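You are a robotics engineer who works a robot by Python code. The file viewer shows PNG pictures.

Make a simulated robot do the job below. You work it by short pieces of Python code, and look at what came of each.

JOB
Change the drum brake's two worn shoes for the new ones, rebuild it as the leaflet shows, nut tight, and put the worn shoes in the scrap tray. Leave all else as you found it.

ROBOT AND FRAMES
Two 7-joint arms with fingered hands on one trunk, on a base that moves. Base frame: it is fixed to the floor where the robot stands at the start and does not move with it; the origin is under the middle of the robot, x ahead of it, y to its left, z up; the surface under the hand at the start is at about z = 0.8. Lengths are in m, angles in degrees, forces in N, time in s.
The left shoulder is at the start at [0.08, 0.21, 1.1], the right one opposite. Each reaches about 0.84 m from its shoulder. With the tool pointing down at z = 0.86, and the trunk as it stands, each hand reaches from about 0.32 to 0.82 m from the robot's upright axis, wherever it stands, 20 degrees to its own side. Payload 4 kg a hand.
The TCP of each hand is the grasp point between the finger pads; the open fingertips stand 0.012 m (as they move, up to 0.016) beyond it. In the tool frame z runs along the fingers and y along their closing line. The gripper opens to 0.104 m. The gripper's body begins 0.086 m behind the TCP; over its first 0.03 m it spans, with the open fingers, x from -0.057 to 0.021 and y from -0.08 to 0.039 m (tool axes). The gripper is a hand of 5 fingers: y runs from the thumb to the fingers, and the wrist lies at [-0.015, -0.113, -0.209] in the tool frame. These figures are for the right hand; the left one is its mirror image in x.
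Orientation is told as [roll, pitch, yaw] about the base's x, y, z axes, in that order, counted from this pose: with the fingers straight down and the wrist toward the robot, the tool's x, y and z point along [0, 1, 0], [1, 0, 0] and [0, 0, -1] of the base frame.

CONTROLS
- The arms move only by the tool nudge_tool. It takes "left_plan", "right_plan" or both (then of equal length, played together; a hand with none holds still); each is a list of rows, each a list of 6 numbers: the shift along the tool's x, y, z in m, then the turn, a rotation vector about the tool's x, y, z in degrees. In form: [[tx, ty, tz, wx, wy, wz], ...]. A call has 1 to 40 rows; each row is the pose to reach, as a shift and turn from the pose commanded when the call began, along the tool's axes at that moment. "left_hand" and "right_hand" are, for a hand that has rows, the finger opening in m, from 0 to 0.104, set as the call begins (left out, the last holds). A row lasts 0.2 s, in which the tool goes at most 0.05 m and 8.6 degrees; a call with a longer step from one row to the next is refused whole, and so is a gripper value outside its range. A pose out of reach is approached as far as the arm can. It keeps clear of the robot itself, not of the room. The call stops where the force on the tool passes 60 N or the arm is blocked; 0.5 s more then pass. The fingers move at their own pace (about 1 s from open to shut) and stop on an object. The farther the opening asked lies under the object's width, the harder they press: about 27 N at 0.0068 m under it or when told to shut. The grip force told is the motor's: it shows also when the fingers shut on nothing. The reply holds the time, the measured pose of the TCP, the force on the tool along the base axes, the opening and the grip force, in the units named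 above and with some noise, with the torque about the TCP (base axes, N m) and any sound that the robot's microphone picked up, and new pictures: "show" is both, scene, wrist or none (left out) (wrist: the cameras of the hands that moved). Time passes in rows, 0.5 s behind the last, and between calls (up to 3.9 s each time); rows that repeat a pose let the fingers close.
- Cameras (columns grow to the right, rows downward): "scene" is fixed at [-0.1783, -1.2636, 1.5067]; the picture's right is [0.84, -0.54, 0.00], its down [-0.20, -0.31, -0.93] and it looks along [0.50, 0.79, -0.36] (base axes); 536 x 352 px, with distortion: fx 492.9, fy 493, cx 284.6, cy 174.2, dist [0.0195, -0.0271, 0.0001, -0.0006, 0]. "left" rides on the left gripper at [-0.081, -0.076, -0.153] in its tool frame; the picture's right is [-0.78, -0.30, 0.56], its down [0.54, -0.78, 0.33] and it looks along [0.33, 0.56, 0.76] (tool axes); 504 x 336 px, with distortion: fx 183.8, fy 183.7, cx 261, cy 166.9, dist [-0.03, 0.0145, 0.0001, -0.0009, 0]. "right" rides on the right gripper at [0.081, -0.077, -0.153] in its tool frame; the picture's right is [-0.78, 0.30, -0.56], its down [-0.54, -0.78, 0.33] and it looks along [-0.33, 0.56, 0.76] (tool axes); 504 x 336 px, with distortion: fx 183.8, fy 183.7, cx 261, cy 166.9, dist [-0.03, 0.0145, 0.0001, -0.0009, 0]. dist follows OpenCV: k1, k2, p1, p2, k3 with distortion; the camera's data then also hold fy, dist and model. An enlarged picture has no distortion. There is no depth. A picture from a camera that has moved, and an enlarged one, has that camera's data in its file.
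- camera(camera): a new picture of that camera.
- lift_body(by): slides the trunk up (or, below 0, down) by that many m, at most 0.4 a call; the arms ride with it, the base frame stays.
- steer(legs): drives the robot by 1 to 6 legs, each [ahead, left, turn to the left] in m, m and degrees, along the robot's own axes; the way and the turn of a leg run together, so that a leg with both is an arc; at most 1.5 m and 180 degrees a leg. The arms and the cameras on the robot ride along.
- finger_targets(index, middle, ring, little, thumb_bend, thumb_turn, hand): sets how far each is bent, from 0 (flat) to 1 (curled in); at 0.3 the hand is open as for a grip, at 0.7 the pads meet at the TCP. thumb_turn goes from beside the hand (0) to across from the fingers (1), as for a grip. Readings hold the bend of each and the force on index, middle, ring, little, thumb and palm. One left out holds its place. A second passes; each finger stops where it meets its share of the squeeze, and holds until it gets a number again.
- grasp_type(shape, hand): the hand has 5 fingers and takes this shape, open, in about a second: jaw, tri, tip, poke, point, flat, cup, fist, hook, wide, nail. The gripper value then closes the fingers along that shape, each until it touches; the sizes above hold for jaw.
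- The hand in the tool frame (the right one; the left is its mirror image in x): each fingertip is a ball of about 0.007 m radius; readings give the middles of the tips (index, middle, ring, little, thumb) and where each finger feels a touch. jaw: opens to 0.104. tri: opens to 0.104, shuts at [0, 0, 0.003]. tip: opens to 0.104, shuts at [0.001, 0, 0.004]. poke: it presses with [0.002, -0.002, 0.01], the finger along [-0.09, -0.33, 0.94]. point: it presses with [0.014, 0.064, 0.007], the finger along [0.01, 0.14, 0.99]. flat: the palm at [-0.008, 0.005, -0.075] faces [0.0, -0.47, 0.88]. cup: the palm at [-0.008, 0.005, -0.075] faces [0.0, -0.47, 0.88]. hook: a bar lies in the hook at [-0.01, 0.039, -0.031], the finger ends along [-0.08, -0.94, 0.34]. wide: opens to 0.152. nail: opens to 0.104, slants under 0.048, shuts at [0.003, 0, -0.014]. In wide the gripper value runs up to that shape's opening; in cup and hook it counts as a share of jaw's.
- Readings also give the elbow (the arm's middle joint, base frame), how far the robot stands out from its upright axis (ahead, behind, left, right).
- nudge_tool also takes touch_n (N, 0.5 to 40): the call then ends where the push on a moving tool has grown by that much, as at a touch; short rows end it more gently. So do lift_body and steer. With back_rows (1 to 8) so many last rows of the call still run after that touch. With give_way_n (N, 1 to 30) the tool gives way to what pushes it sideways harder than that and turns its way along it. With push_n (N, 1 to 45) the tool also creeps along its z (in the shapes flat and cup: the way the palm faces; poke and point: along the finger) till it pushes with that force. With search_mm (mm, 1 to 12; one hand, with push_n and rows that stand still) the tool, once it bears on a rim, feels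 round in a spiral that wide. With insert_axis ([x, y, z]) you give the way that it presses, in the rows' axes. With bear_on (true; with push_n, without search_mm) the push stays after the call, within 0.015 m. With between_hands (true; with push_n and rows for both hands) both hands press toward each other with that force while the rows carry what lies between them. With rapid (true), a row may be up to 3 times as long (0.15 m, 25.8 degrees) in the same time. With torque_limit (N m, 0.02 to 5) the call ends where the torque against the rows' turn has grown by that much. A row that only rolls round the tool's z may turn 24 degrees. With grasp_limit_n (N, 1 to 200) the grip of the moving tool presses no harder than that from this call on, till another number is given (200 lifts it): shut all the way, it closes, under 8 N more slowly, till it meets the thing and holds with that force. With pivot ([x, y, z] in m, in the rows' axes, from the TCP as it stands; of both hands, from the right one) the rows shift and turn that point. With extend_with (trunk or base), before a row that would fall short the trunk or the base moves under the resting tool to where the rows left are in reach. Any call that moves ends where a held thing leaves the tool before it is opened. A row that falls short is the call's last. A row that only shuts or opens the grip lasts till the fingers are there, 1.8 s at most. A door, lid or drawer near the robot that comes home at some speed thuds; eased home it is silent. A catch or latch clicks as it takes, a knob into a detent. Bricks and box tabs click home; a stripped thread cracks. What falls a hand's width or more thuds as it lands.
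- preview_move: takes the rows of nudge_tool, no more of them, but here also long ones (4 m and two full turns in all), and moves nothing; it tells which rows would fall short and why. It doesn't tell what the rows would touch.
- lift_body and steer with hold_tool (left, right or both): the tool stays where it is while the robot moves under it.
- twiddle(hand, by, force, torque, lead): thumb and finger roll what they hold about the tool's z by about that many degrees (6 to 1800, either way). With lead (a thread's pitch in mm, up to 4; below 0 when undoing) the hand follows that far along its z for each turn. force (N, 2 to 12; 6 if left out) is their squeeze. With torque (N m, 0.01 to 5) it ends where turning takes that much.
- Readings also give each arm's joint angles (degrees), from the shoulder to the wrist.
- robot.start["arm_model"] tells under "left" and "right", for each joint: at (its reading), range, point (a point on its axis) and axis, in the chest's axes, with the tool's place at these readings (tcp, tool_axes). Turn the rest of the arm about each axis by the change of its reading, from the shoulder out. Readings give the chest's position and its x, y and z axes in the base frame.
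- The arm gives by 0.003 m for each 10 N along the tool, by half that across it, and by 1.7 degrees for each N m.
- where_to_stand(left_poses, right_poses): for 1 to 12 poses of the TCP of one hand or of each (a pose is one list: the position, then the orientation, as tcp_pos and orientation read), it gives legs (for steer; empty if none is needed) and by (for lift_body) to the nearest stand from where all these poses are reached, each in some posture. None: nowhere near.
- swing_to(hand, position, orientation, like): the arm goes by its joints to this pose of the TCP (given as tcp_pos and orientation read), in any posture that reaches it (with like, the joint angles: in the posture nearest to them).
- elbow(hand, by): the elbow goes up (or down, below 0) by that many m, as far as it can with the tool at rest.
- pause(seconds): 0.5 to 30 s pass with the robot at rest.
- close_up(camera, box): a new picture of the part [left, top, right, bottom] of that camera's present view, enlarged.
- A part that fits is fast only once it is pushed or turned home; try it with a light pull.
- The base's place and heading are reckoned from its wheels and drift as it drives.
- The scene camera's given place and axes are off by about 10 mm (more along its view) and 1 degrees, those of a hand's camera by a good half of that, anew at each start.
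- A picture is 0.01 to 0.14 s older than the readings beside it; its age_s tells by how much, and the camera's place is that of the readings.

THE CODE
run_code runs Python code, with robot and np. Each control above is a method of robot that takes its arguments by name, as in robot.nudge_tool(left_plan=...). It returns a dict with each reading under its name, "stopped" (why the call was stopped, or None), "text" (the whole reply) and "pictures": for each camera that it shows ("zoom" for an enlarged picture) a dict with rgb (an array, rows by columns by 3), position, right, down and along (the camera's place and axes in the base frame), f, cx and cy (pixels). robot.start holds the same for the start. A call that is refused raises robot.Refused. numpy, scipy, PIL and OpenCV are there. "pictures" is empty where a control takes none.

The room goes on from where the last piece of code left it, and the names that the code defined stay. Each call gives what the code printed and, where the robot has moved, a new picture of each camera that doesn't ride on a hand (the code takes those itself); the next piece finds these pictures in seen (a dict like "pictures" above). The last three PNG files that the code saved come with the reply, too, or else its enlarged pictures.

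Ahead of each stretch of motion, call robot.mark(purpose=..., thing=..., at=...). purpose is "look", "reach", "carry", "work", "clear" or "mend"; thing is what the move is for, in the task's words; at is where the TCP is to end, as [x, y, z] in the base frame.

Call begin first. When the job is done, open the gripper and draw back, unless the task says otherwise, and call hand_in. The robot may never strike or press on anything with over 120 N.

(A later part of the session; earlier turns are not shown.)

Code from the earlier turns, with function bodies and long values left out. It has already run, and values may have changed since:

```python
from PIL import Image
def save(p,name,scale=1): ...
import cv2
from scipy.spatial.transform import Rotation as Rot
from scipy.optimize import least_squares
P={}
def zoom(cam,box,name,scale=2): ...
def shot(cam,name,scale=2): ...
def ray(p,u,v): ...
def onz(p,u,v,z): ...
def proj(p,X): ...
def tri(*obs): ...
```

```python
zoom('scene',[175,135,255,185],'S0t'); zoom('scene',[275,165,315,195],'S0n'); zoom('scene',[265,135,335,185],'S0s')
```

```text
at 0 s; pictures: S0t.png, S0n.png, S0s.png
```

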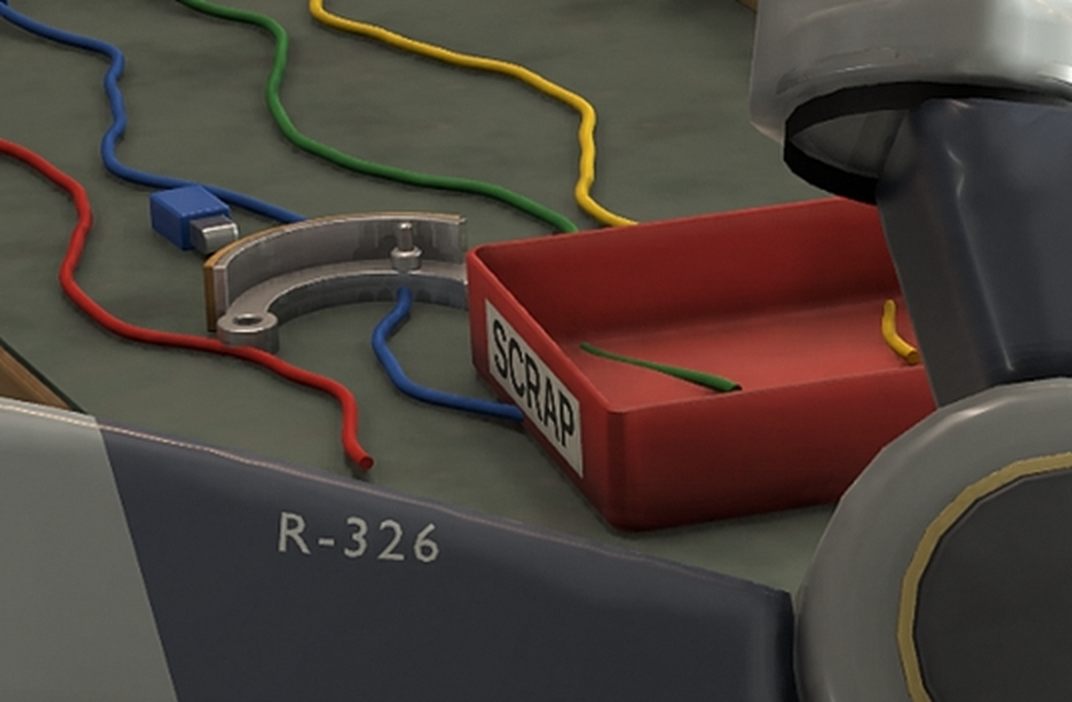

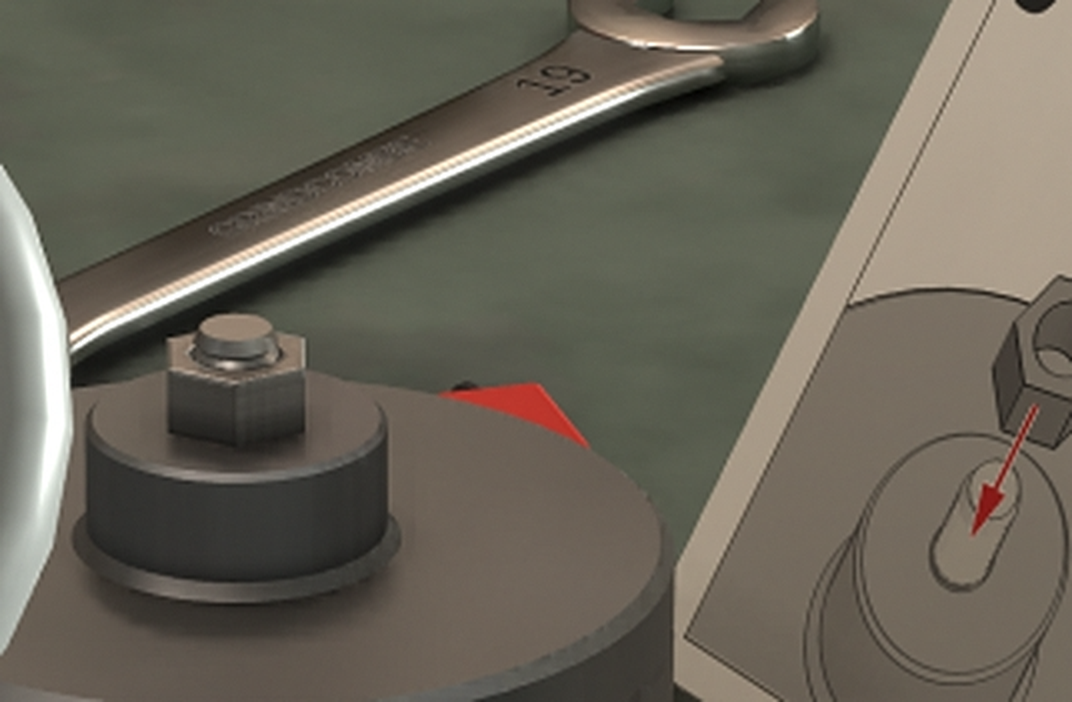

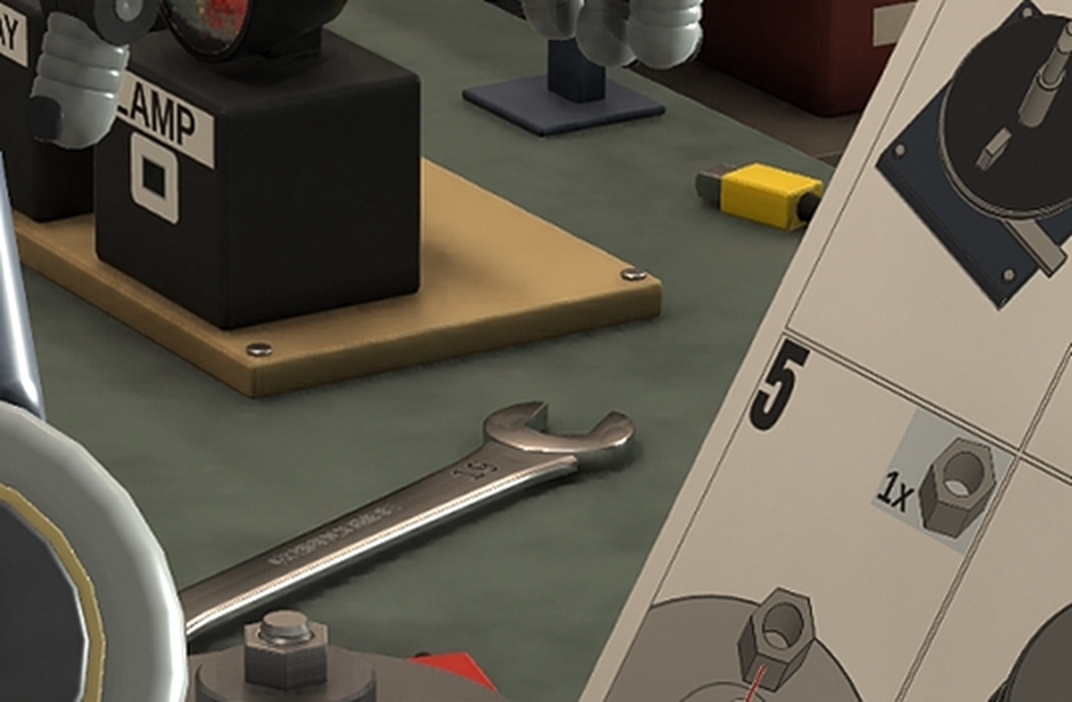

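```python
print('ring top centre',tri(('R0s',319,450),('L0s',584,477)))
print('jaw tip a',tri(('R0s',519,55),('L0s',127,218)))
print('jaw tip b',tri(('R0s',589,85),('L0s',160,161)))
print('19',tri(('R0s',517,174),('L0s',260,245)))
print('G',tri(('R0s',413,325),('L0s',433,370)))
print('red plug corners',tri(('R0s',637,521),('L0s',722,207)),tri(('R0s',683,509),('L0s',710,156)),tri(('R0s',740,571),('L0s',811,112)))
print('plate corner nl',tri(('R0',158,358),('L0',372,612)))
print('leaflet corner',tri(('R0',574,37),('L0',136,303)))
z=0.881
c=np.array([onz('R0n',u,v,z) for u,v in [(467,238),(601,263),(657,363),(576,441),(441,417),(382,314)]])
print(c, c.mean(0)); d=c-c.mean(0); print(np.linalg.norm(d,axis=1),np.degrees(np.arctan2(d[:,1],d[:,0])))
print('stud top',onz('R0n',525,318,0.8847))
def fitcirc(obs,x0):
    # obs: list of (pic,[(u,v)..]); horizontal circle
    def res(x):
        out=[]
        for p,pts in obs:
            for u,v in pts:
                q=onz(p,u,v,x[2]); out.append(np.hypot(q[0]-x[0],q[1]-x[1])-x[3])
        return out
    s=least_squares(res,x0); return s.x,np.abs(s.fun).max()
print('drum top',fitcirc([('R0',[(308,230),(345,142),(500,81),(650,111),(764,265),(720,385),(570,434),(400,385)]),('L0',[(240,295),(290,190),(540,92),(660,125),(702,205),(640,325),(420,423),(280,385)])],[.66,0,.85,.06]))
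print('hub top',fitcirc([('R0',[(481,215),(550,162),(641,235),(572,286),(505,263)]),('L0',[(368,240),(420,276),(500,252),(531,200),(490,162)])],[.66,0,.87,.02]))
```

```text
ring top centre (array([0.7607, 0.2204, 0.7825]), [0.0011, 0.0011])
jaw tip a (array([0.9745, 0.3143, 0.7709]), [0.003, 0.003])
jaw tip b (array([0.9847, 0.2943, 0.7722]), [0.0033, 0.0033])
19 (array([0.9198, 0.2753, 0.7731]), [0.0026, 0.0026])
G (array([0.829 , 0.244 , 0.7764]), [0.0019, 0.0019])
red plug corners (array([0.8083, 0.1525, 0.7829]), [0.0015, 0.0015]) (array([0.8252, 0.1474, 0.7829]), [0.002, 0.002]) (array([0.8164, 0.1202, 0.7828]), [0.0019, 0.0019])
plate corner nl (array([0.5977, 0.0729, 0.7869]), [0.0015, 0.0015])
leaflet corner (array([0.7822, 0.0602, 0.7783]), [0.0022, 0.0022])
[[ 0.6698  0.007   0.881 ]
 [ 0.675  -0.0028  0.881 ]
 [ 0.669  -0.0122  0.881 ]
 [ 0.6576 -0.0115  0.881 ]
 [ 0.6526 -0.0017  0.881 ]
 [ 0.6585  0.0078  0.881 ]] [ 0.6638 -0.0022  0.881 ]
[0.011  0.0113 0.0113 0.0111 0.0111 0.0113] [  56.8294   -2.9904  -62.2932 -123.7547  177.08    117.6477]
stud top [ 0.664  -0.002   0.8847]
drum top (array([ 0.666 , -0.0018,  0.8509,  0.0616]), np.float64(0.0024562156228008294))
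hub top (array([ 0.6652, -0.0014,  0.8697,  0.0209]), np.float64(0.000822995181003653))
at 0 s; pictures: none, as the robot has not moved
```

```python
zoom('left',[280,131,304,149],'L0r'); zoom('left',[249,109,273,127],'L0j'); zoom('right',[66,60,94,80],'R0r')
```

```text
at 0 s; pictures: L0r.png, L0j.png, R0r.png
```

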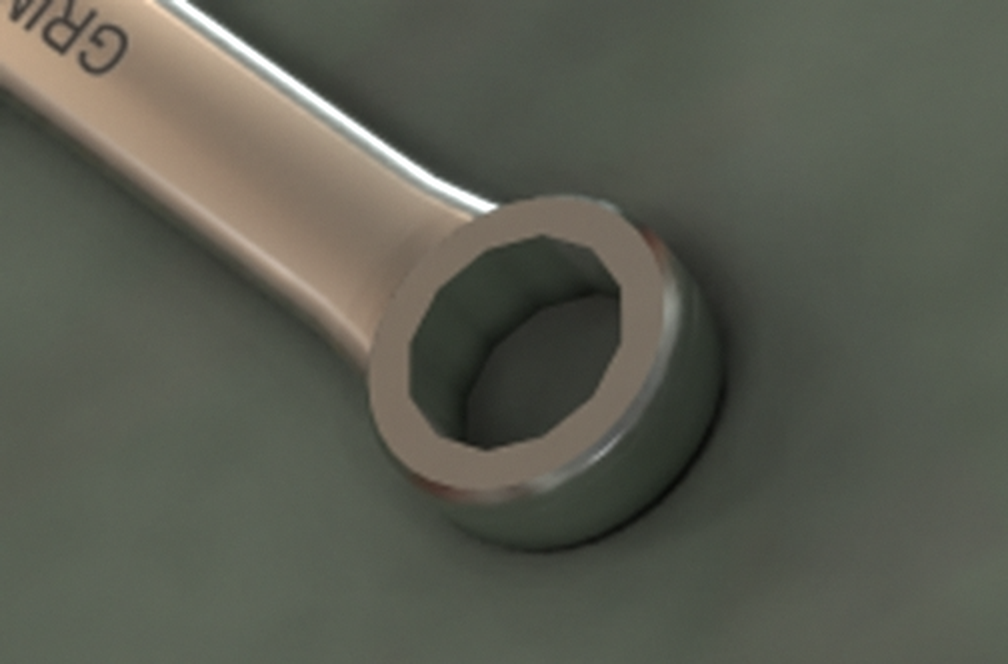

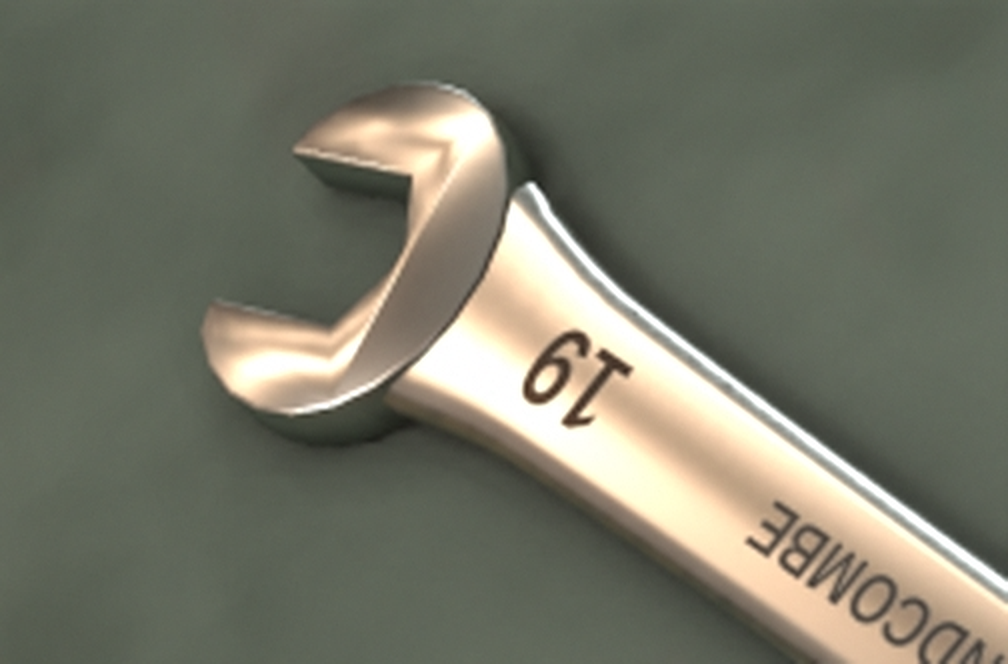

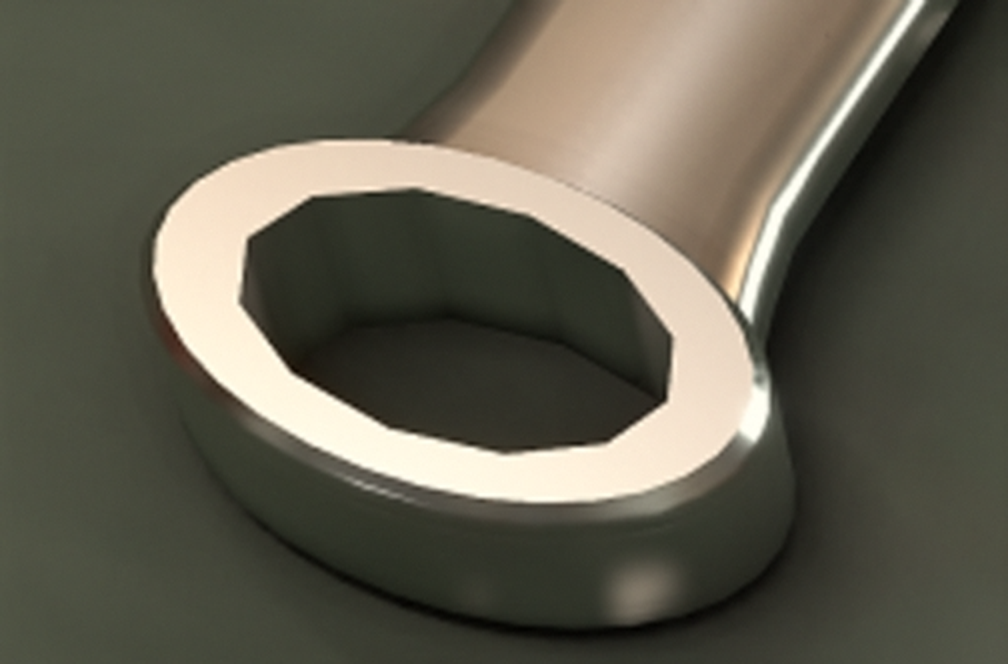

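```python
Lv=[(544,234),(591,247),(620,283),(621,339),(595,396),(546,436),(487,450),(436,435),(410,394),(409,345),(438,289),(487,249)]
Rv=[(413,189),(529,215),(624,270),(672,343),(666,401),(608,442),(507,453),(389,428),(292,373),(241,301),(247,240),(312,198)]
for nm,vs in (('L0r',Lv),('R0r',Rv)):
    q=np.array([onz(nm,u,v,0.785) for u,v in vs]); c=q.mean(0); d=q-c
    print(nm,c,np.linalg.norm(d,axis=1)*1000,np.degrees(np.arctan2(d[:,1],d[:,0])).round(0))
z=0.781
J=[(294,152),(411,176),(400,255),(331,329),(217,301)]
q=np.array([onz('L0j',u,v,z) for u,v in J]); print(q)
a=q[0]-q[1]; b=q[4]-q[3]; print(np.degrees(np.arctan2(a[1],a[0])),np.degrees(np.arctan2(b[1],b[0])),np.linalg.norm(a),np.linalg.norm(b))
n=np.array([-a[1],a[0],0])/np.linalg.norm(a); print('gap',(q[3]-q[1])@n,(q[4]-q[0])@n)
# top view rectifier
def topview(p,c,half,z,name,res=0.0004):
    n=int(2*half/res); g=(np.arange(n)-n/2+0.5)*res
    X=c[0]-g[:,None]+0*g[None,:]; Y=c[1]-g[None,:]+0*g[:,None]
    if isinstance(p,str): p=P[p]
    pp=dict(p); pp['scale']=1
    uv=proj(pp,np.stack([X.ravel(),Y.ravel(),np.full(n*n,z)],1)).astype(np.float32)
    im=cv2.remap(np.asarray(p['rgb']).astype(np.uint8),uv[:,0].reshape(n,n),uv[:,1].reshape(n,n),cv2.INTER_CUBIC)
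    if name: Image.fromarray(im).save(name+'.png')
    return im
topview('L0s',[0.85,0.25],0.15,0.781,'a',0.0003); topview('R0s',[0.85,0.25],0.15,0.781,'b',0.0003)
```

```text
L0r [0.7605 0.2205 0.785 ] [11.518  11.5329 11.554  11.4003 11.7058 11.7105 11.5901 11.6973 11.5377 11.589  11.4753 11.474 ] [ -41.  -69.  -98. -129. -160.  171.  140.  109.   80.   52.   20.  -10.]
R0r [0.7577 0.2177 0.785 ] [11.1797 11.3008 11.4055 11.2583 11.3371 11.233  11.1121 11.1957 11.293  11.2883 11.3734 11.232 ] [  50.   19.  -11.  -43.  -71.  -99. -130. -161.  168.  138.  110.   80.]
[[0.9786 0.2942 0.781 ]
 [0.9611 0.2819 0.781 ]
 [0.9512 0.2874 0.781 ]
 [0.9487 0.2991 0.781 ]
 [0.9661 0.3111 0.781 ]]
34.97038348083868 34.52563892601404 0.02133546202071334 0.021150098905005188
gap 0.021198105690704745 0.02103393484003729
at 0 s; pictures: a.png, b.png
```

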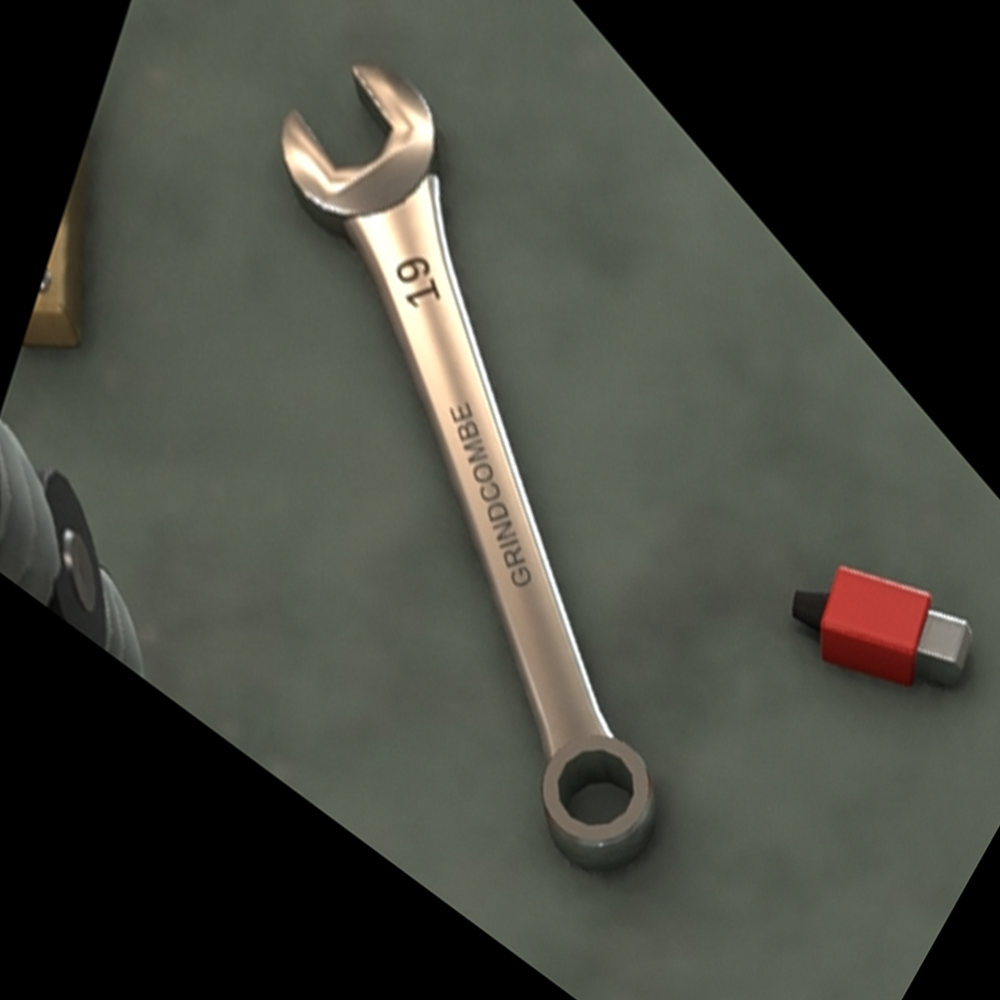

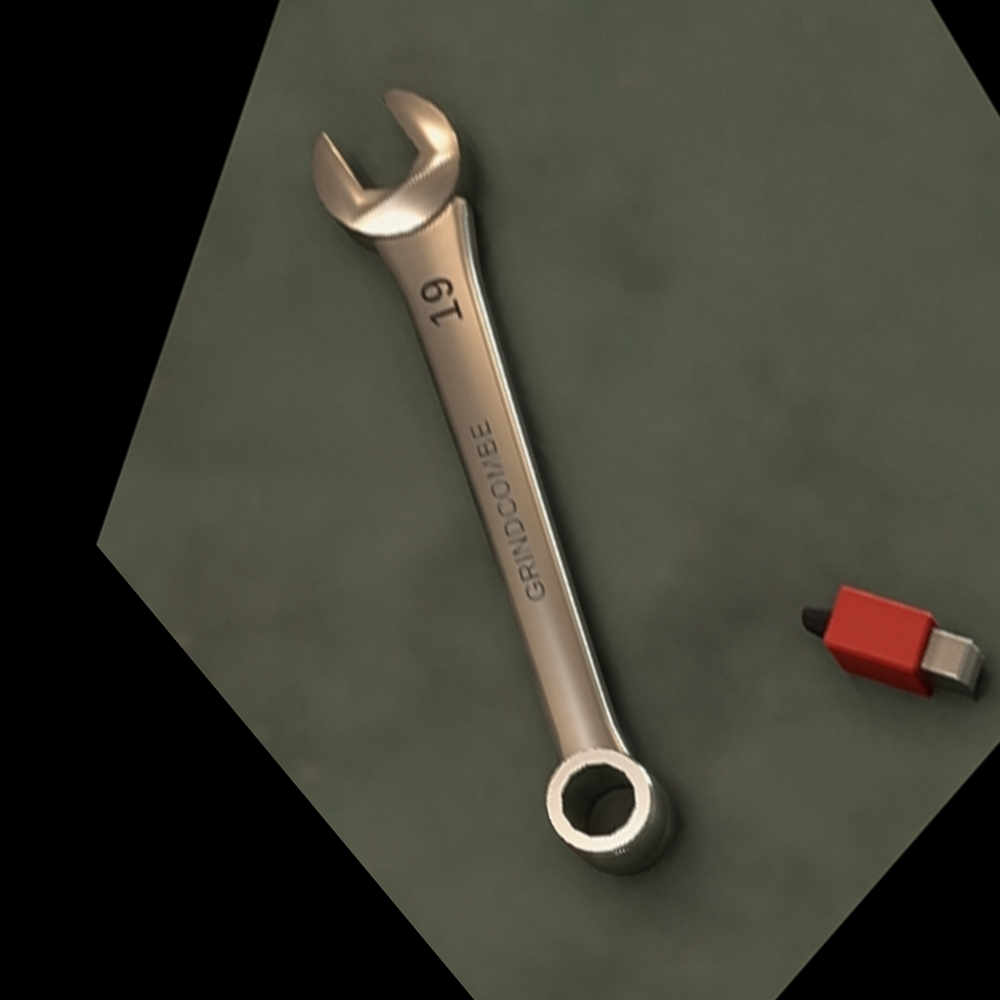

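```python
R0m=np.array([[0,1,0],[1,0,0],[0,0,-1]],float).T
def Rof(o): return Rot.from_euler('xyz',o,degrees=True).as_matrix()@R0m
def Oof(R): return Rot.from_matrix(R@R0m.T).as_euler('xyz',degrees=True)
# scene camera correction
pts=[('S0',379,124,[0.6647,-0.0014,0.8847]),('S0',319,445,[0.5985,-0.0612,0.7909]),('S0',605,370,onz('R0',799,309,0.79)),('S0s',476,470,[0.915,0.272,0.778]),('S0',387,437,[0.6122,-0.0865,0.8005])]
def corr(p,x):
    q=dict(P[p] if isinstance(p,str) else p); Rr=Rot.from_rotvec(x[3:6]).as_matrix()
    q['position']=np.array(q['position'])+x[:3]
    for k in('right','down','along'): q[k]=Rr@np.array(q[k])
    return q
def res(x):
    o=[]
    for p,u,v,X in pts: o+=list((proj(corr(p,x),X)[0]-[u,v])/8)
    return o+list(x[:3]/0.01)+list(x[3:]/0.017)
s=least_squares(res,np.zeros(6)); SC=s.x; print(SC,s.fun)
zt=0.777
S=lambda n,u,v,z: onz(corr(n,SC),u,v,z)
print('shoeA eye',S('S0',797,618,zt+0.012),'pin',S('S0',598,566,zt+0.028),'toe',S('S0',560,640,zt+.012))
print('shoeB eye',S('S0t',247,320,zt+0.012),'pin',S('S0t',404,226,zt+0.028))
print('tray bottom near',S('S0t',625,530,zt),'top corners',S('S0t',615,410,zt+0.04),S('S0t',472,250,zt+.04))
shot('right','R0f'); shot('left','L0f')
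print('edge',onz('R0f',10,345,zt),onz('R0f',490,572,zt),onz('L0f',1000,285,zt),onz('L0f',330,575,zt))
print('leaflet',onz('R0f',307,220,zt),onz('R0f',549,397,zt),tri(('R0f',307,220),('L0f',672,207)))
zoom('right',[190,180,260,240],'R0a')
topview('R0a',[0.62,-0.24],0.08,zt+0.012,'a',0.0002)
topview('L0f',[0.70,0.30],0.35,zt,'b',0.0007)
topview(corr('S0t',SC),[0.65,0.48],0.2,zt+0.012,'c',0.0004);
```

```text
[ 0.0025 -0.0004  0.0016 -0.009   0.0037 -0.0246] [-0.0951 -0.6108 -0.049  -0.1155 -0.2534  0.1712  0.2833  0.3829  0.0946  0.0046  0.2486 -0.0397  0.164  -0.5287  0.2159 -1.4448]
shoeA eye [ 0.6646 -0.2594  0.789 ] pin [ 0.6123 -0.2155  0.805 ] toe [ 0.5884 -0.2268  0.789 ]
shoeB eye [0.609  0.5978 0.789 ] pin [0.671  0.6108 0.805 ]
tray bottom near [0.6395 0.3965 0.777 ] top corners [0.6365 0.393  0.817 ] [0.6644 0.5459 0.817 ]
edge [0.519  0.1437 0.777 ] [ 0.492  -0.3653  0.777 ] [ 0.5059 -0.0837  0.777 ] [0.5516 0.8759 0.777 ]
leaflet [0.7825 0.0599 0.777 ] [ 0.7534 -0.3752  0.777 ] (array([0.7885, 0.0625, 0.7709]), [0.0019, 0.0019])
at 0 s; pictures: a.png, b.png, c.png
```

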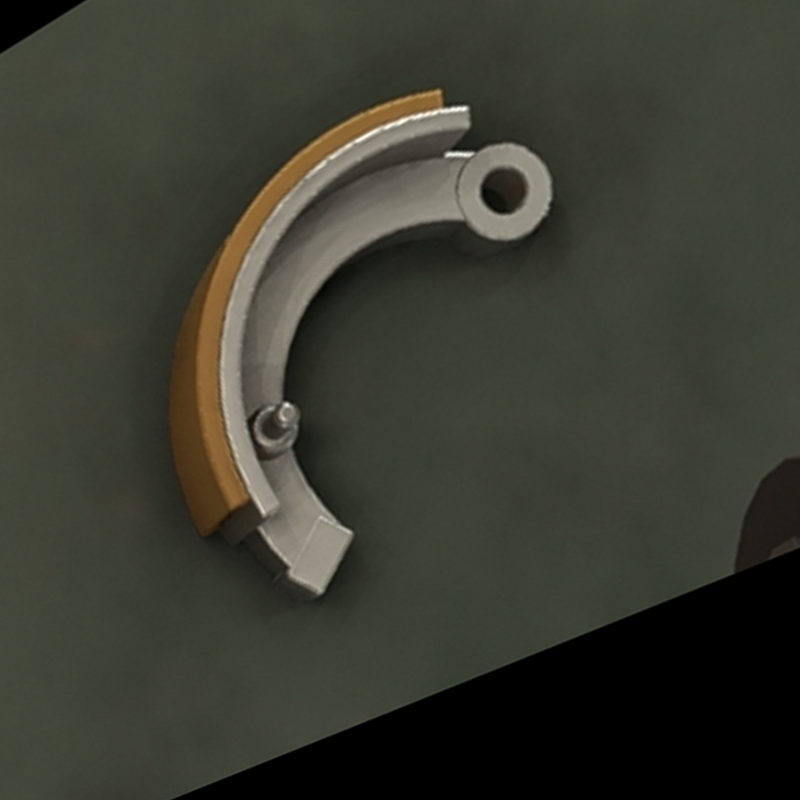

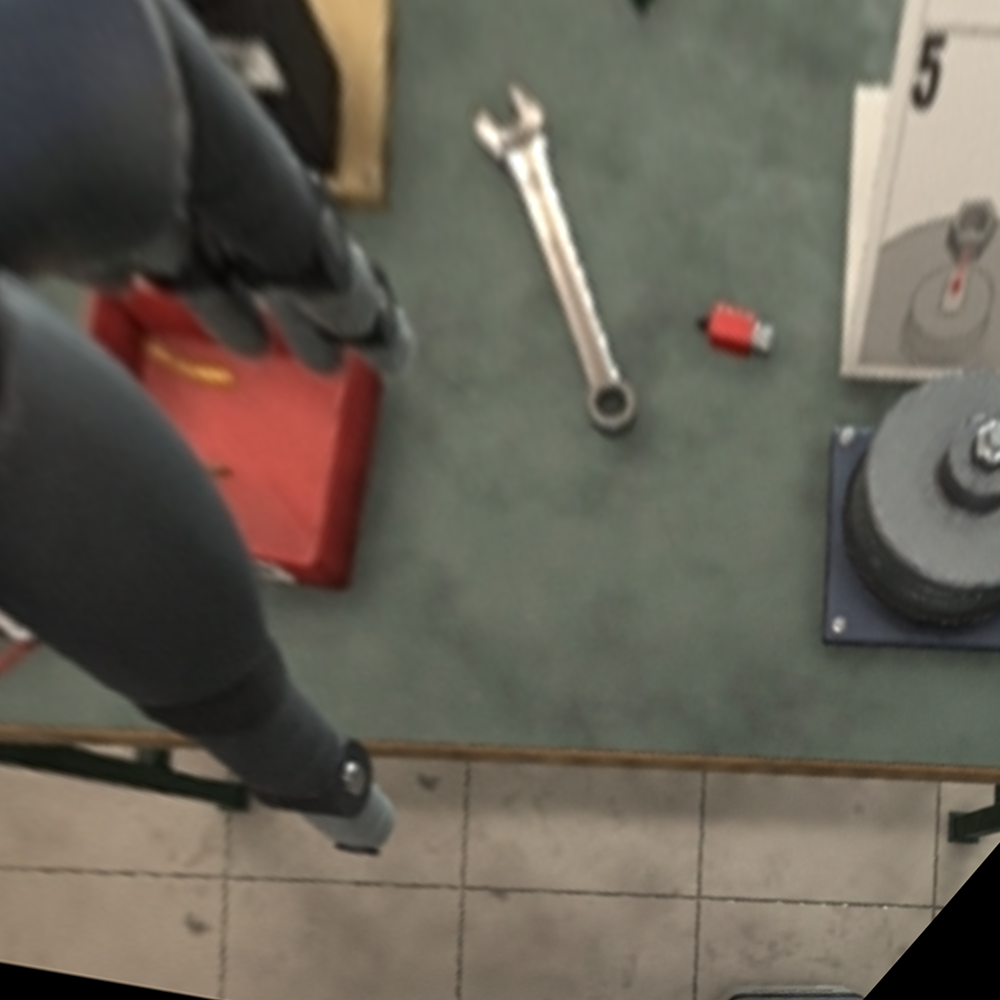

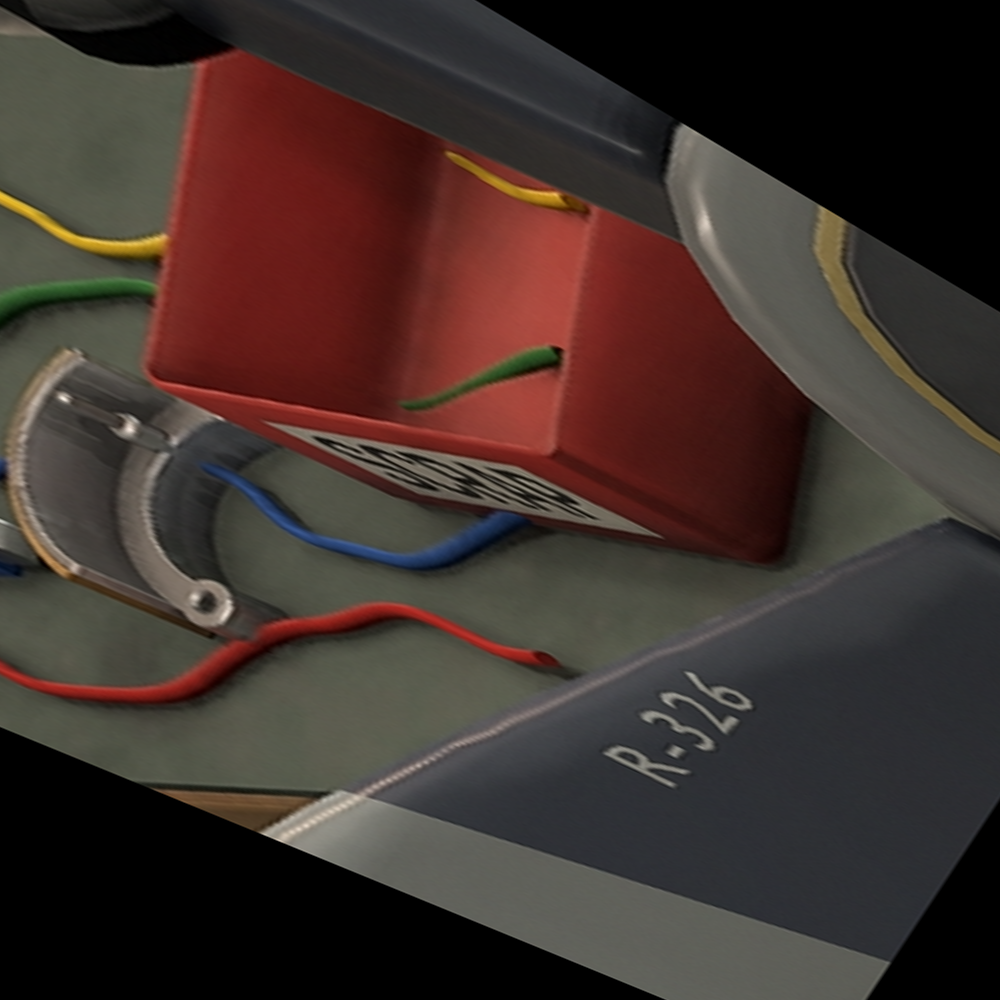

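```python
AM=robot.start['arm_model']
def fk(h,q,full=False):
    m=AM[h]; R=np.eye(3); t=np.zeros(3); pts=[]
    for i in range(7):
        a=np.array(m['axis'][i]); a=a/np.linalg.norm(a); p=np.array(m['point'][i])
        pts.append(R@p+t)
        Ri=Rot.from_rotvec(a*np.radians(q[i]-m['at'][i])).as_matrix()
        t=R@(p-Ri@p)+t; R=R@Ri
    T=np.array(m['tool_axes']).T
    if full: return R@np.array(m['tcp'])+t,R@T,np.array(pts)
    return R@np.array(m['tcp'])+t,R@T
def ik(h,p,R,q0=None,n=4,w=0.0,margin=3):
    m=AM[h]; lo=np.array(m['range'])[:,0]+margin; hi=np.array(m['range'])[:,1]-margin
    rng=np.random.default_rng(0); best=None
    for k in range(n):
        q=np.clip(np.array(m['at'] if q0 is None else q0,float)+(rng.normal(0,35,7) if k else 0),lo+1,hi-1)
        def f(q):
            pp,RR=fk(h,q); return np.r_[(pp-p)*1000,np.degrees(Rot.from_matrix(RR@R.T).as_rotvec())*3]
        s=least_squares(f,q,bounds=(lo,hi),max_nfev=60)
        e=np.linalg.norm(s.fun)
        if best is None or e<best[0]: best=(e,s.x)
        if e<0.5: break
    return best
import time
t0=time.time()
for zc in (1.1,1.25):
  stand=np.array([0.15,0.15,zc])
  for h,nm,p in (('left','shoeB',[0.65,0.62,0.80]),('left','brake',[0.665,-0.04,0.84]),('right','brake',[0.665,0.0,0.86]),('right','shoeA',[0.64,-0.22,0.8])):
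    ok=[]
    for yaw in range(-180,180,20):
        e,q=ik(h,np.array(p)-stand,Rof([0,0,yaw]),n=2)
        if e<1: ok.append(yaw)
    print(zc,h,nm,ok)
print(time.time()-t0)
```

```text
1.1 left shoeB [-180, -100, -20, 0, 20, 80, 100, 120, 140, 160]
1.1 left brake [-80, -60, -40, -20, 0, 40]
1.1 right brake [-180, -160, -140, -120, -100, -80, -60, -20, 0, 40, 60, 80, 100, 120, 140, 160]
1.1 right shoeA [-160, -140, -120, -100, -60, -40, -20, 20, 40, 60, 80, 100, 120, 140, 160]
1.25 left shoeB [60, 120]
1.25 left brake [-60, -40, -20, 0, 20]
1.25 right brake [-160, -140, -120, -100, -80, -60, -40, -20, 0, 20, 40]
1.25 right shoeA [-180, -160, -140, -120, -80, -60, -20, 20, 120]
82.9661955833435
at 0 s; pictures: none, as the robot has not moved
```

```python
def rod(a,t):
    K=np.array([[0,-a[2],a[1]],[a[2],0,-a[0]],[-a[1],a[0],0]]); return np.eye(3)+np.sin(t)*K+(1-np.cos(t))*K@K
AX={h:np.array(AM[h]['axis'])/np.linalg.norm(AM[h]['axis'],axis=1)[:,None] for h in AM}
PT={h:np.array(AM[h]['point']) for h in AM}
def fkj(h,q):
    m=AM[h]; R=np.eye(3); t=np.zeros(3); ps=np.zeros((7,3)); ax=np.zeros((7,3))
    for i in range(7):
        a=AX[h][i]; p=PT[h][i]; ps[i]=R@p+t; ax[i]=R@a
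        Ri=rod(a,np.radians(q[i]-m['at'][i])); t=R@(p-Ri@p)+t; R=R@Ri
    tcp=R@np.array(m['tcp'])+t
    J=np.r_[np.cross(ax,tcp-ps).T,ax.T*0.3]
    return tcp,R@np.array(m['tool_axes']).T,J,ps
def ik2(h,p,R,q0,it=60):
    rg=np.array(AM[h]['range']); lo,hi=rg[:,0],rg[:,1]; mid=(lo+hi)/2; hw=(hi-lo)/2
    q=np.array(q0,float)
    for k in range(it):
        pp,RR,J,ps=fkj(h,q); e=np.r_[p-pp,0.3*Rot.from_matrix(R@RR.T).as_rotvec()]
        u=(q-mid)/hw; g=-u**7*0.15*(k<it-15)
        free=np.ones(7,bool)
        for _ in range(3):
            Jf=J*free; Ji=Jf.T@np.linalg.inv(Jf@Jf.T+1e-4*np.eye(6))
            dq=Ji@e+(np.eye(7)-Ji@Jf)@(g*free)
            qn=q+np.degrees(np.clip(dq,-.3,.3)); bad=((qn<lo)|(qn>hi))&free
            if not bad.any(): break
            free&=~bad
        q=np.clip(qn,lo,hi)
    pp,RR,J,ps=fkj(h,q); e=np.r_[p-pp,0.3*Rot.from_matrix(R@RR.T).as_rotvec()]
    return np.linalg.norm(e),q,ps
def yawrange(h,p,stand,verbose=False):
    out=[]
    e,q0,ps=ik2(h,np.array(p)-stand,Rof([0,0,0]),AM[h]['at'],100)
    if e>0.002: return ('no',round(e,3))
    for sg in(-1,1):
        q=q0; last=0
        for yaw in range(10,200,10):
            e,q,ps=ik2(h,np.array(p)-stand,Rof([0,0,sg*yaw]),q,35)
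            if verbose: print(sg*yaw,q.round(0),(ps[3]+stand).round(2),round(e,4))
            if e>0.002: break
            last=sg*yaw
        out.append(last)
    return out
t0=time.time()
for st in ([0.15,0.15,1.1],[0.15,0.15,1.0],[0.15,0.15,1.2],[0.18,0.2,1.1]):
  stand=np.array(st); print(st)
  for h,nm,p in (('left','shoeB',[0.65,0.62,0.80]),('left','brake',[0.665,-0.04,0.84]),('right','brake',[0.665,0.0,0.86]),('right','shoeA',[0.64,-0.22,0.8]),('left','tray',[0.71,0.47,0.81]),('right','tray',[0.71,0.47,0.81]),('left','spanner',[0.86,0.255,0.785])):
    print('  ',h,nm,yawrange(h,p,stand))
print(time.time()-t0)
```

```text
[0.15, 0.15, 1.1]
   left shoeB [-100, 180]
   left brake [-120, 50]
   right brake [-140, 190]
   right shoeA [-190, 170]
   left tray [-120, 160]
   right tray ('no', np.float64(0.041))
   left spanner [-60, 50]
[0.15, 0.15, 1.0]
   left shoeB [-100, 170]
   left brake [-120, 50]
   right brake [-140, 170]
   right shoeA [-170, 170]
   left tray [-120, 150]
   right tray ('no', np.float64(0.033))
   left spanner [-60, 60]
[0.15, 0.15, 1.2]
   left shoeB [-80, 160]
   left brake [-110, 40]
   right brake [-140, 190]
   right shoeA [-190, 160]
   left tray [-100, 140]
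   right tray ('no', np.float64(0.06))
   left spanner [-40, 40]
[0.18, 0.2, 1.1]
   left shoeB [-160, 190]
   left brake [-120, 40]
   right brake [-140, 190]
   right shoeA [-190, 160]
   left tray [-180, 160]
   right tray [-10, 90]
   left spanner [-70, 60]
19.321680068969727
at 0 s; pictures: none, as the robot has not moved
```

```python
r=robot.camera(camera='right'); print(r.keys()); print(r['text'])
A=[]
for i in range(6):
    p=robot.camera(camera='right')['pictures']['right']; A.append(np.r_[p['position'],p['along']])
print(np.array(A))
for z in (0.15,0.3,0.4): print(z,onz('R0f',110,585,z),onz('R0f',195,625,z),onz('L0f',990,532,z),onz('L0f',858,565,z))
shot('scene','S0f')
o,d=ray(corr('S0f',SC),673,231)
print('leaflet top left',o+d*(0.055-o[1])/d[1])
o,d=ray(corr('S0f',SC),852,298); print('top right',o+d*(-0.385-o[1])/d[1])
print(robot.where_to_stand(left_poses=[[0.65,0.62,0.8,0,0,75],[0.665,-0.05,0.83,0,0,-93],[0.86,0.255,0.785,0,0,-70]],right_poses=[[0.665,0,0.87,0,0,0],[0.665,0.05,0.83,0,0,87]])['text'])
```

```text
dict_keys(['stopped', 'text', 'taken', 'pictures'])
taken
[[ 0.4827 -0.0803  1.2521  0.5546 -0.3353 -0.7616]
 [ 0.4827 -0.0803  1.2521  0.5546 -0.3353 -0.7616]
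 [ 0.4827 -0.0803  1.2521  0.5546 -0.3353 -0.7616]
 [ 0.4827 -0.0803  1.2521  0.5546 -0.3353 -0.7616]
 [ 0.4827 -0.0803  1.2521  0.5546 -0.3353 -0.7616]
 [ 0.4827 -0.0803  1.2521  0.5546 -0.3353 -0.7616]]
0.15 [0.2688 0.0366 0.15  ] [ 0.2413 -0.1279  0.15  ] [ 0.2618 -0.0888  0.15  ] [0.2654 0.12   0.15  ]
0.3 [0.2979 0.0207 0.3   ] [ 0.2742 -0.1214  0.3   ] [ 0.284  -0.0551  0.3   ] [0.2872 0.1246 0.3   ]
0.4 [0.3173 0.0101 0.4   ] [ 0.2961 -0.1171  0.4   ] [ 0.2988 -0.0327  0.4   ] [0.3016 0.1277 0.4   ]
leaflet top left [0.9354 0.055  1.0484]
top right [ 0.9009 -0.385   1.0538]
legs: [[0.3, 0.075, 0.0]]
by: 0.0
at 0 s; pictures: scene, S0f.png
```

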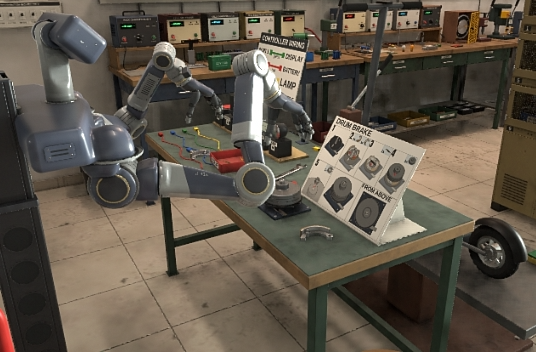

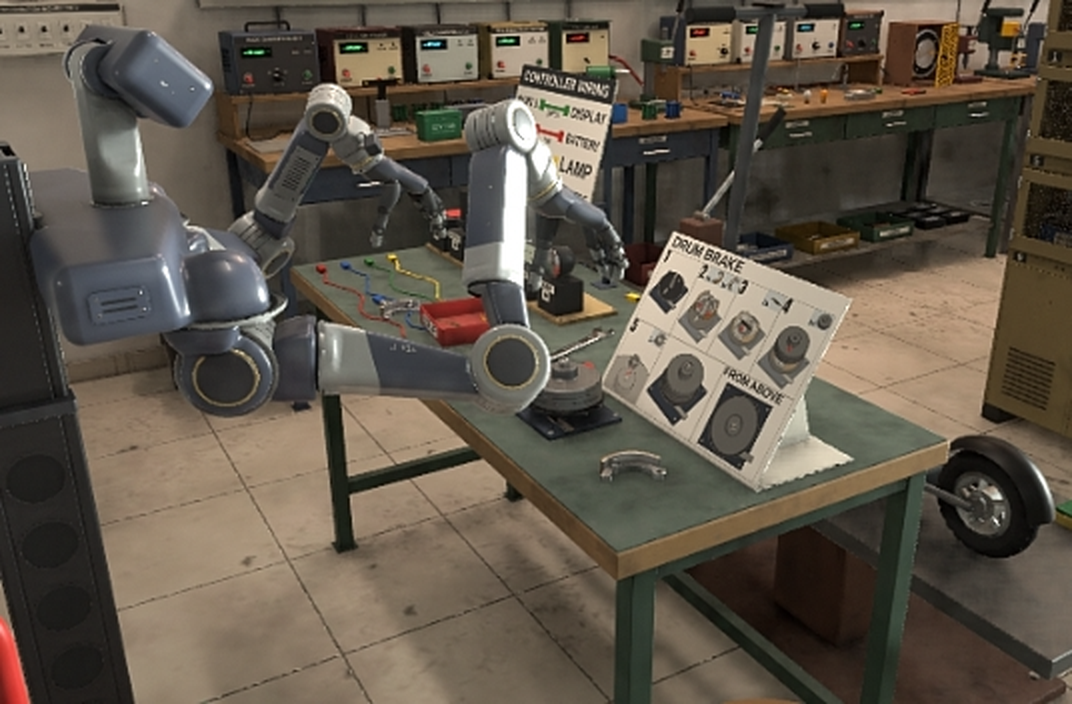

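```python
for L,Rr in (([[0.65,0.62,0.8,0,0,75]],None),([[0.665,-0.05,0.83,0,0,-93]],None),([[0.665,-0.05,0.95,0,0,-93]],None),([[0.86,0.255,0.785,0,0,-70]],None),([[0.65,0.62,0.8,0,0,75],[0.665,-0.05,0.83,0,0,-93],[0.665,-0.05,0.93,0,0,-93],[0.71,0.47,0.81,0,0,-40]],[[0.665,0,0.87,0,0,0],[0.665,0.05,0.83,0,0,87],[0.64,-0.22,0.8,0,0,55]])):
    kw={'left_poses':L}
    if Rr: kw['right_poses']=Rr
    print(robot.where_to_stand(**kw)['text'].replace('\n',' '))
for st in ([0.2,0.12,1.1],[0.22,0.1,1.1]):
  stand=np.array(st); print(st)
  for h,nm,p in (('left','shoeB',[0.65,0.62,0.80]),('left','brake',[0.665,-0.04,0.84]),('left','brakehi',[0.665,-0.04,0.95]),('right','brake',[0.665,0.0,0.86]),('right','brakehi',[0.665,0.0,0.98]),('right','shoeA',[0.64,-0.22,0.8]),('right','park',[0.57,-0.12,0.8]),('left','tray',[0.71,0.47,0.81]),('left','spanner',[0.86,0.255,0.785])):
    print('  ',h,nm,yawrange(h,p,stand))
```

```text
legs: [[0.15, 0.075, 0.0]] by: 0.0
legs: [[0.15, -0.075, 0.0]] by: 0.0
legs: [[0.15, -0.075, 0.0]] by: 0.0
legs: [[0.3, 0.075, 0.0]] by: 0.0
legs: [[0.225, 0.075, 0.0]] by: 0.0
[0.2, 0.12, 1.1]
   left shoeB [-140, 190]
   left brake [-150, 80]
   left brakehi [-150, 70]
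   right brake [-120, 190]
   right brakehi [-130, 190]
   right shoeA [-190, 190]
   right park [-90, 190]
   left tray [-170, 160]
   left spanner [-80, 80]
[0.22, 0.1, 1.1]
   left shoeB [-140, 190]
   left brake [-170, 90]
   left brakehi [-160, 80]
   right brake [-120, 190]
   right brakehi [-120, 190]
   right shoeA [-190, 190]
   right park [-80, 190]
   left tray [-170, 160]
   left spanner [-90, 90]
at 0 s; pictures: scene
```

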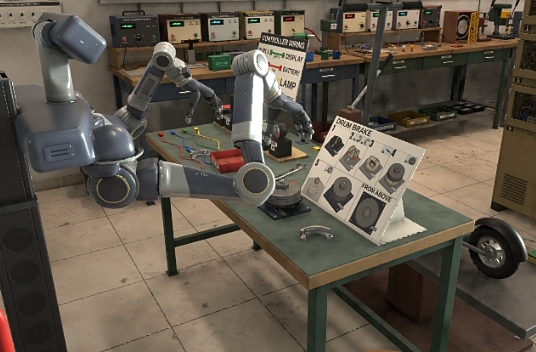

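```python
LAST={}
def show(r,h=None,extra=()):
    LAST.update({k:v for k,v in r.items() if k not in('pictures','text')})
    print('t',r.get('time_s'),'stopped:',r['stopped'])
    for hh in ([h] if h else ['left','right']):
        print(' ',hh,'pos',r[hh+'_tcp_pos'],'ori',r[hh+'_orientation'],'F',r[hh+'_force'],'M',r[hh+'_moment'],'gap',r[hh+'_finger_gap'],'grip',r[hh+'_grasp_force'],'ff',r[hh+'_finger forces'])
    known=set(robot.start.keys())
    for k,v in r.items():
        if k not in known: print('  +',k,v)
robot.mark(purpose='reach',thing='drum brake',at=[0.768,-0.07,1.098])
r=robot.steer(legs=[[0.21,0.09,0]]); print(r['text'])
shot('right','R1f'); shot('left','L1f')
```

```text
time_s: 2.3
left_tcp_pos: [0.7067, 0.3226, 1.0758]
left_orientation: [0.0, 0.3, -0.1]
left_force: [0.0, -0.4, -0.9]
left_moment: [0.04, 0.02, 0.01]
left_finger_gap: 0.1038
left_grasp_force: 0.0
left_shape: jaw
left_bend: [0.3, 0.3, 0.3, 0.3, 0.3, 0.97]
left_finger forces: [0.0, 0.1, 0.1, 0.1, 0.1, 0.1]
left_fingertips: [[-0.0058, 0.0579, 0.0025], [0.0109, 0.0586, 0.0037], [0.0283, 0.059, 0.001], [0.0431, 0.0571, -0.0192], [0.0002, -0.0591, 0.0023]]
left_joint angles: [41.1, 83.4, -37.9, 99.9, 58.2, -115.4, 34.4]
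left_elbow: [0.5037, 0.5033, 1.0475]
right_tcp_pos: [0.7664, -0.0712, 1.0977]
right_orientation: [-0.1, 0.3, -0.1]
right_force: [-0.6, 0.7, -0.1]
right_moment: [-0.03, -0.03, 0.01]
right_finger_gap: 0.1038
right_grasp_force: 0.0
right_shape: jaw
right_bend: [0.3, 0.3, 0.3, 0.3, 0.3, 0.97]
right_finger forces: [0.0, 0.1, 0.1, 0.1, 0.0, 0.0]
right_fingertips: [[0.0064, 0.0581, 0.0033], [-0.0113, 0.0587, 0.004], [-0.029, 0.0584, 0.0002], [-0.0433, 0.0569, -0.019], [-0.0001, -0.0588, 0.0024]]
right_joint angles: [21.1, 86.6, -35.3, 84.0, 43.2, -115.6, 32.1]
right_elbow: [0.5594, -0.2381, 1.0658]
trunk travel left (down, up): [-0.475, 0.365]
robot x, y, heading: [0.2084, 0.0904, -0.1]
stands out: [0.635, 0.27, 0.491, 0.401]
chest position: [0.2113, 0.0911, 1.0996]
chest axes: [[1.0, -0.0019, -0.004], [0.0019, 1.0, -0.0006], [0.004, 0.0006, 1.0]]
at 2 s; pictures: scene, R1f.png, L1f.png
```

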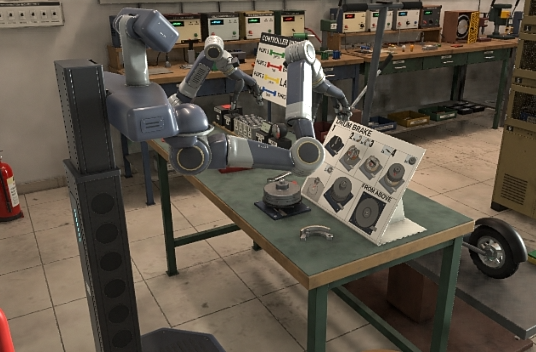

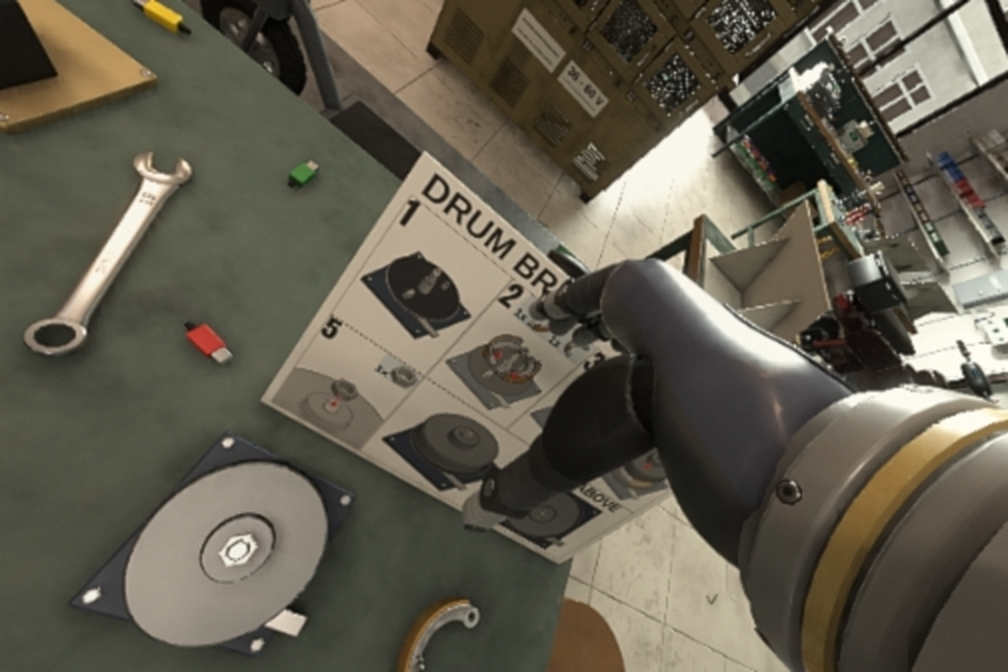

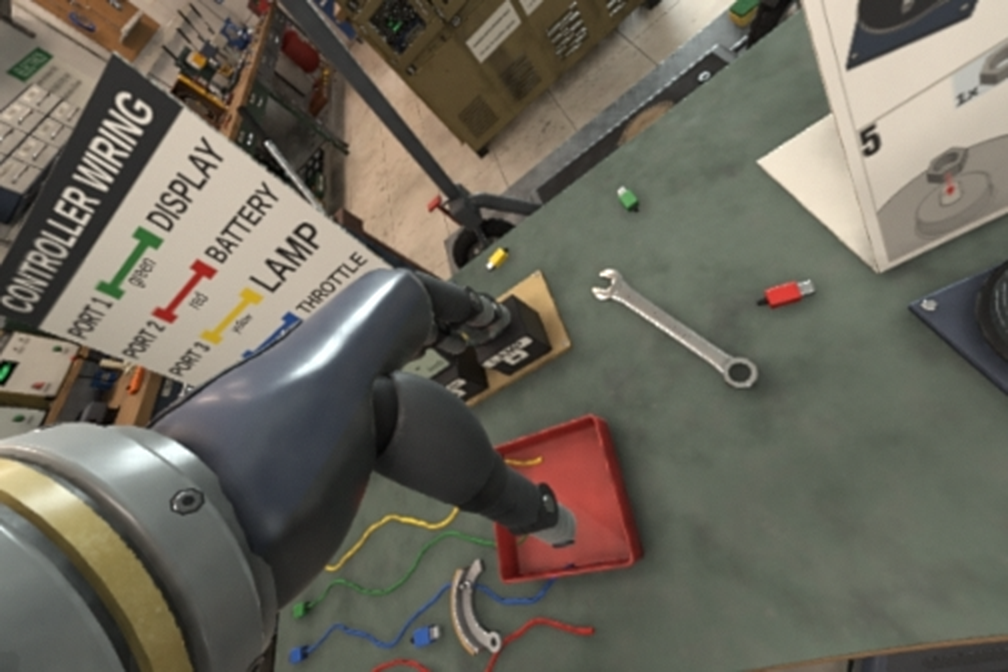

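```python
LAST.update({k:v for k,v in r.items() if k not in('pictures','text')})
zoom('right',[30,205,190,335],'R1'); zoom('right',[0,65,170,190],'R1s'); zoom('left',[285,85,480,205],'L1s')
```

```text
at 2 s; pictures: R1.png, R1s.png, L1s.png
```

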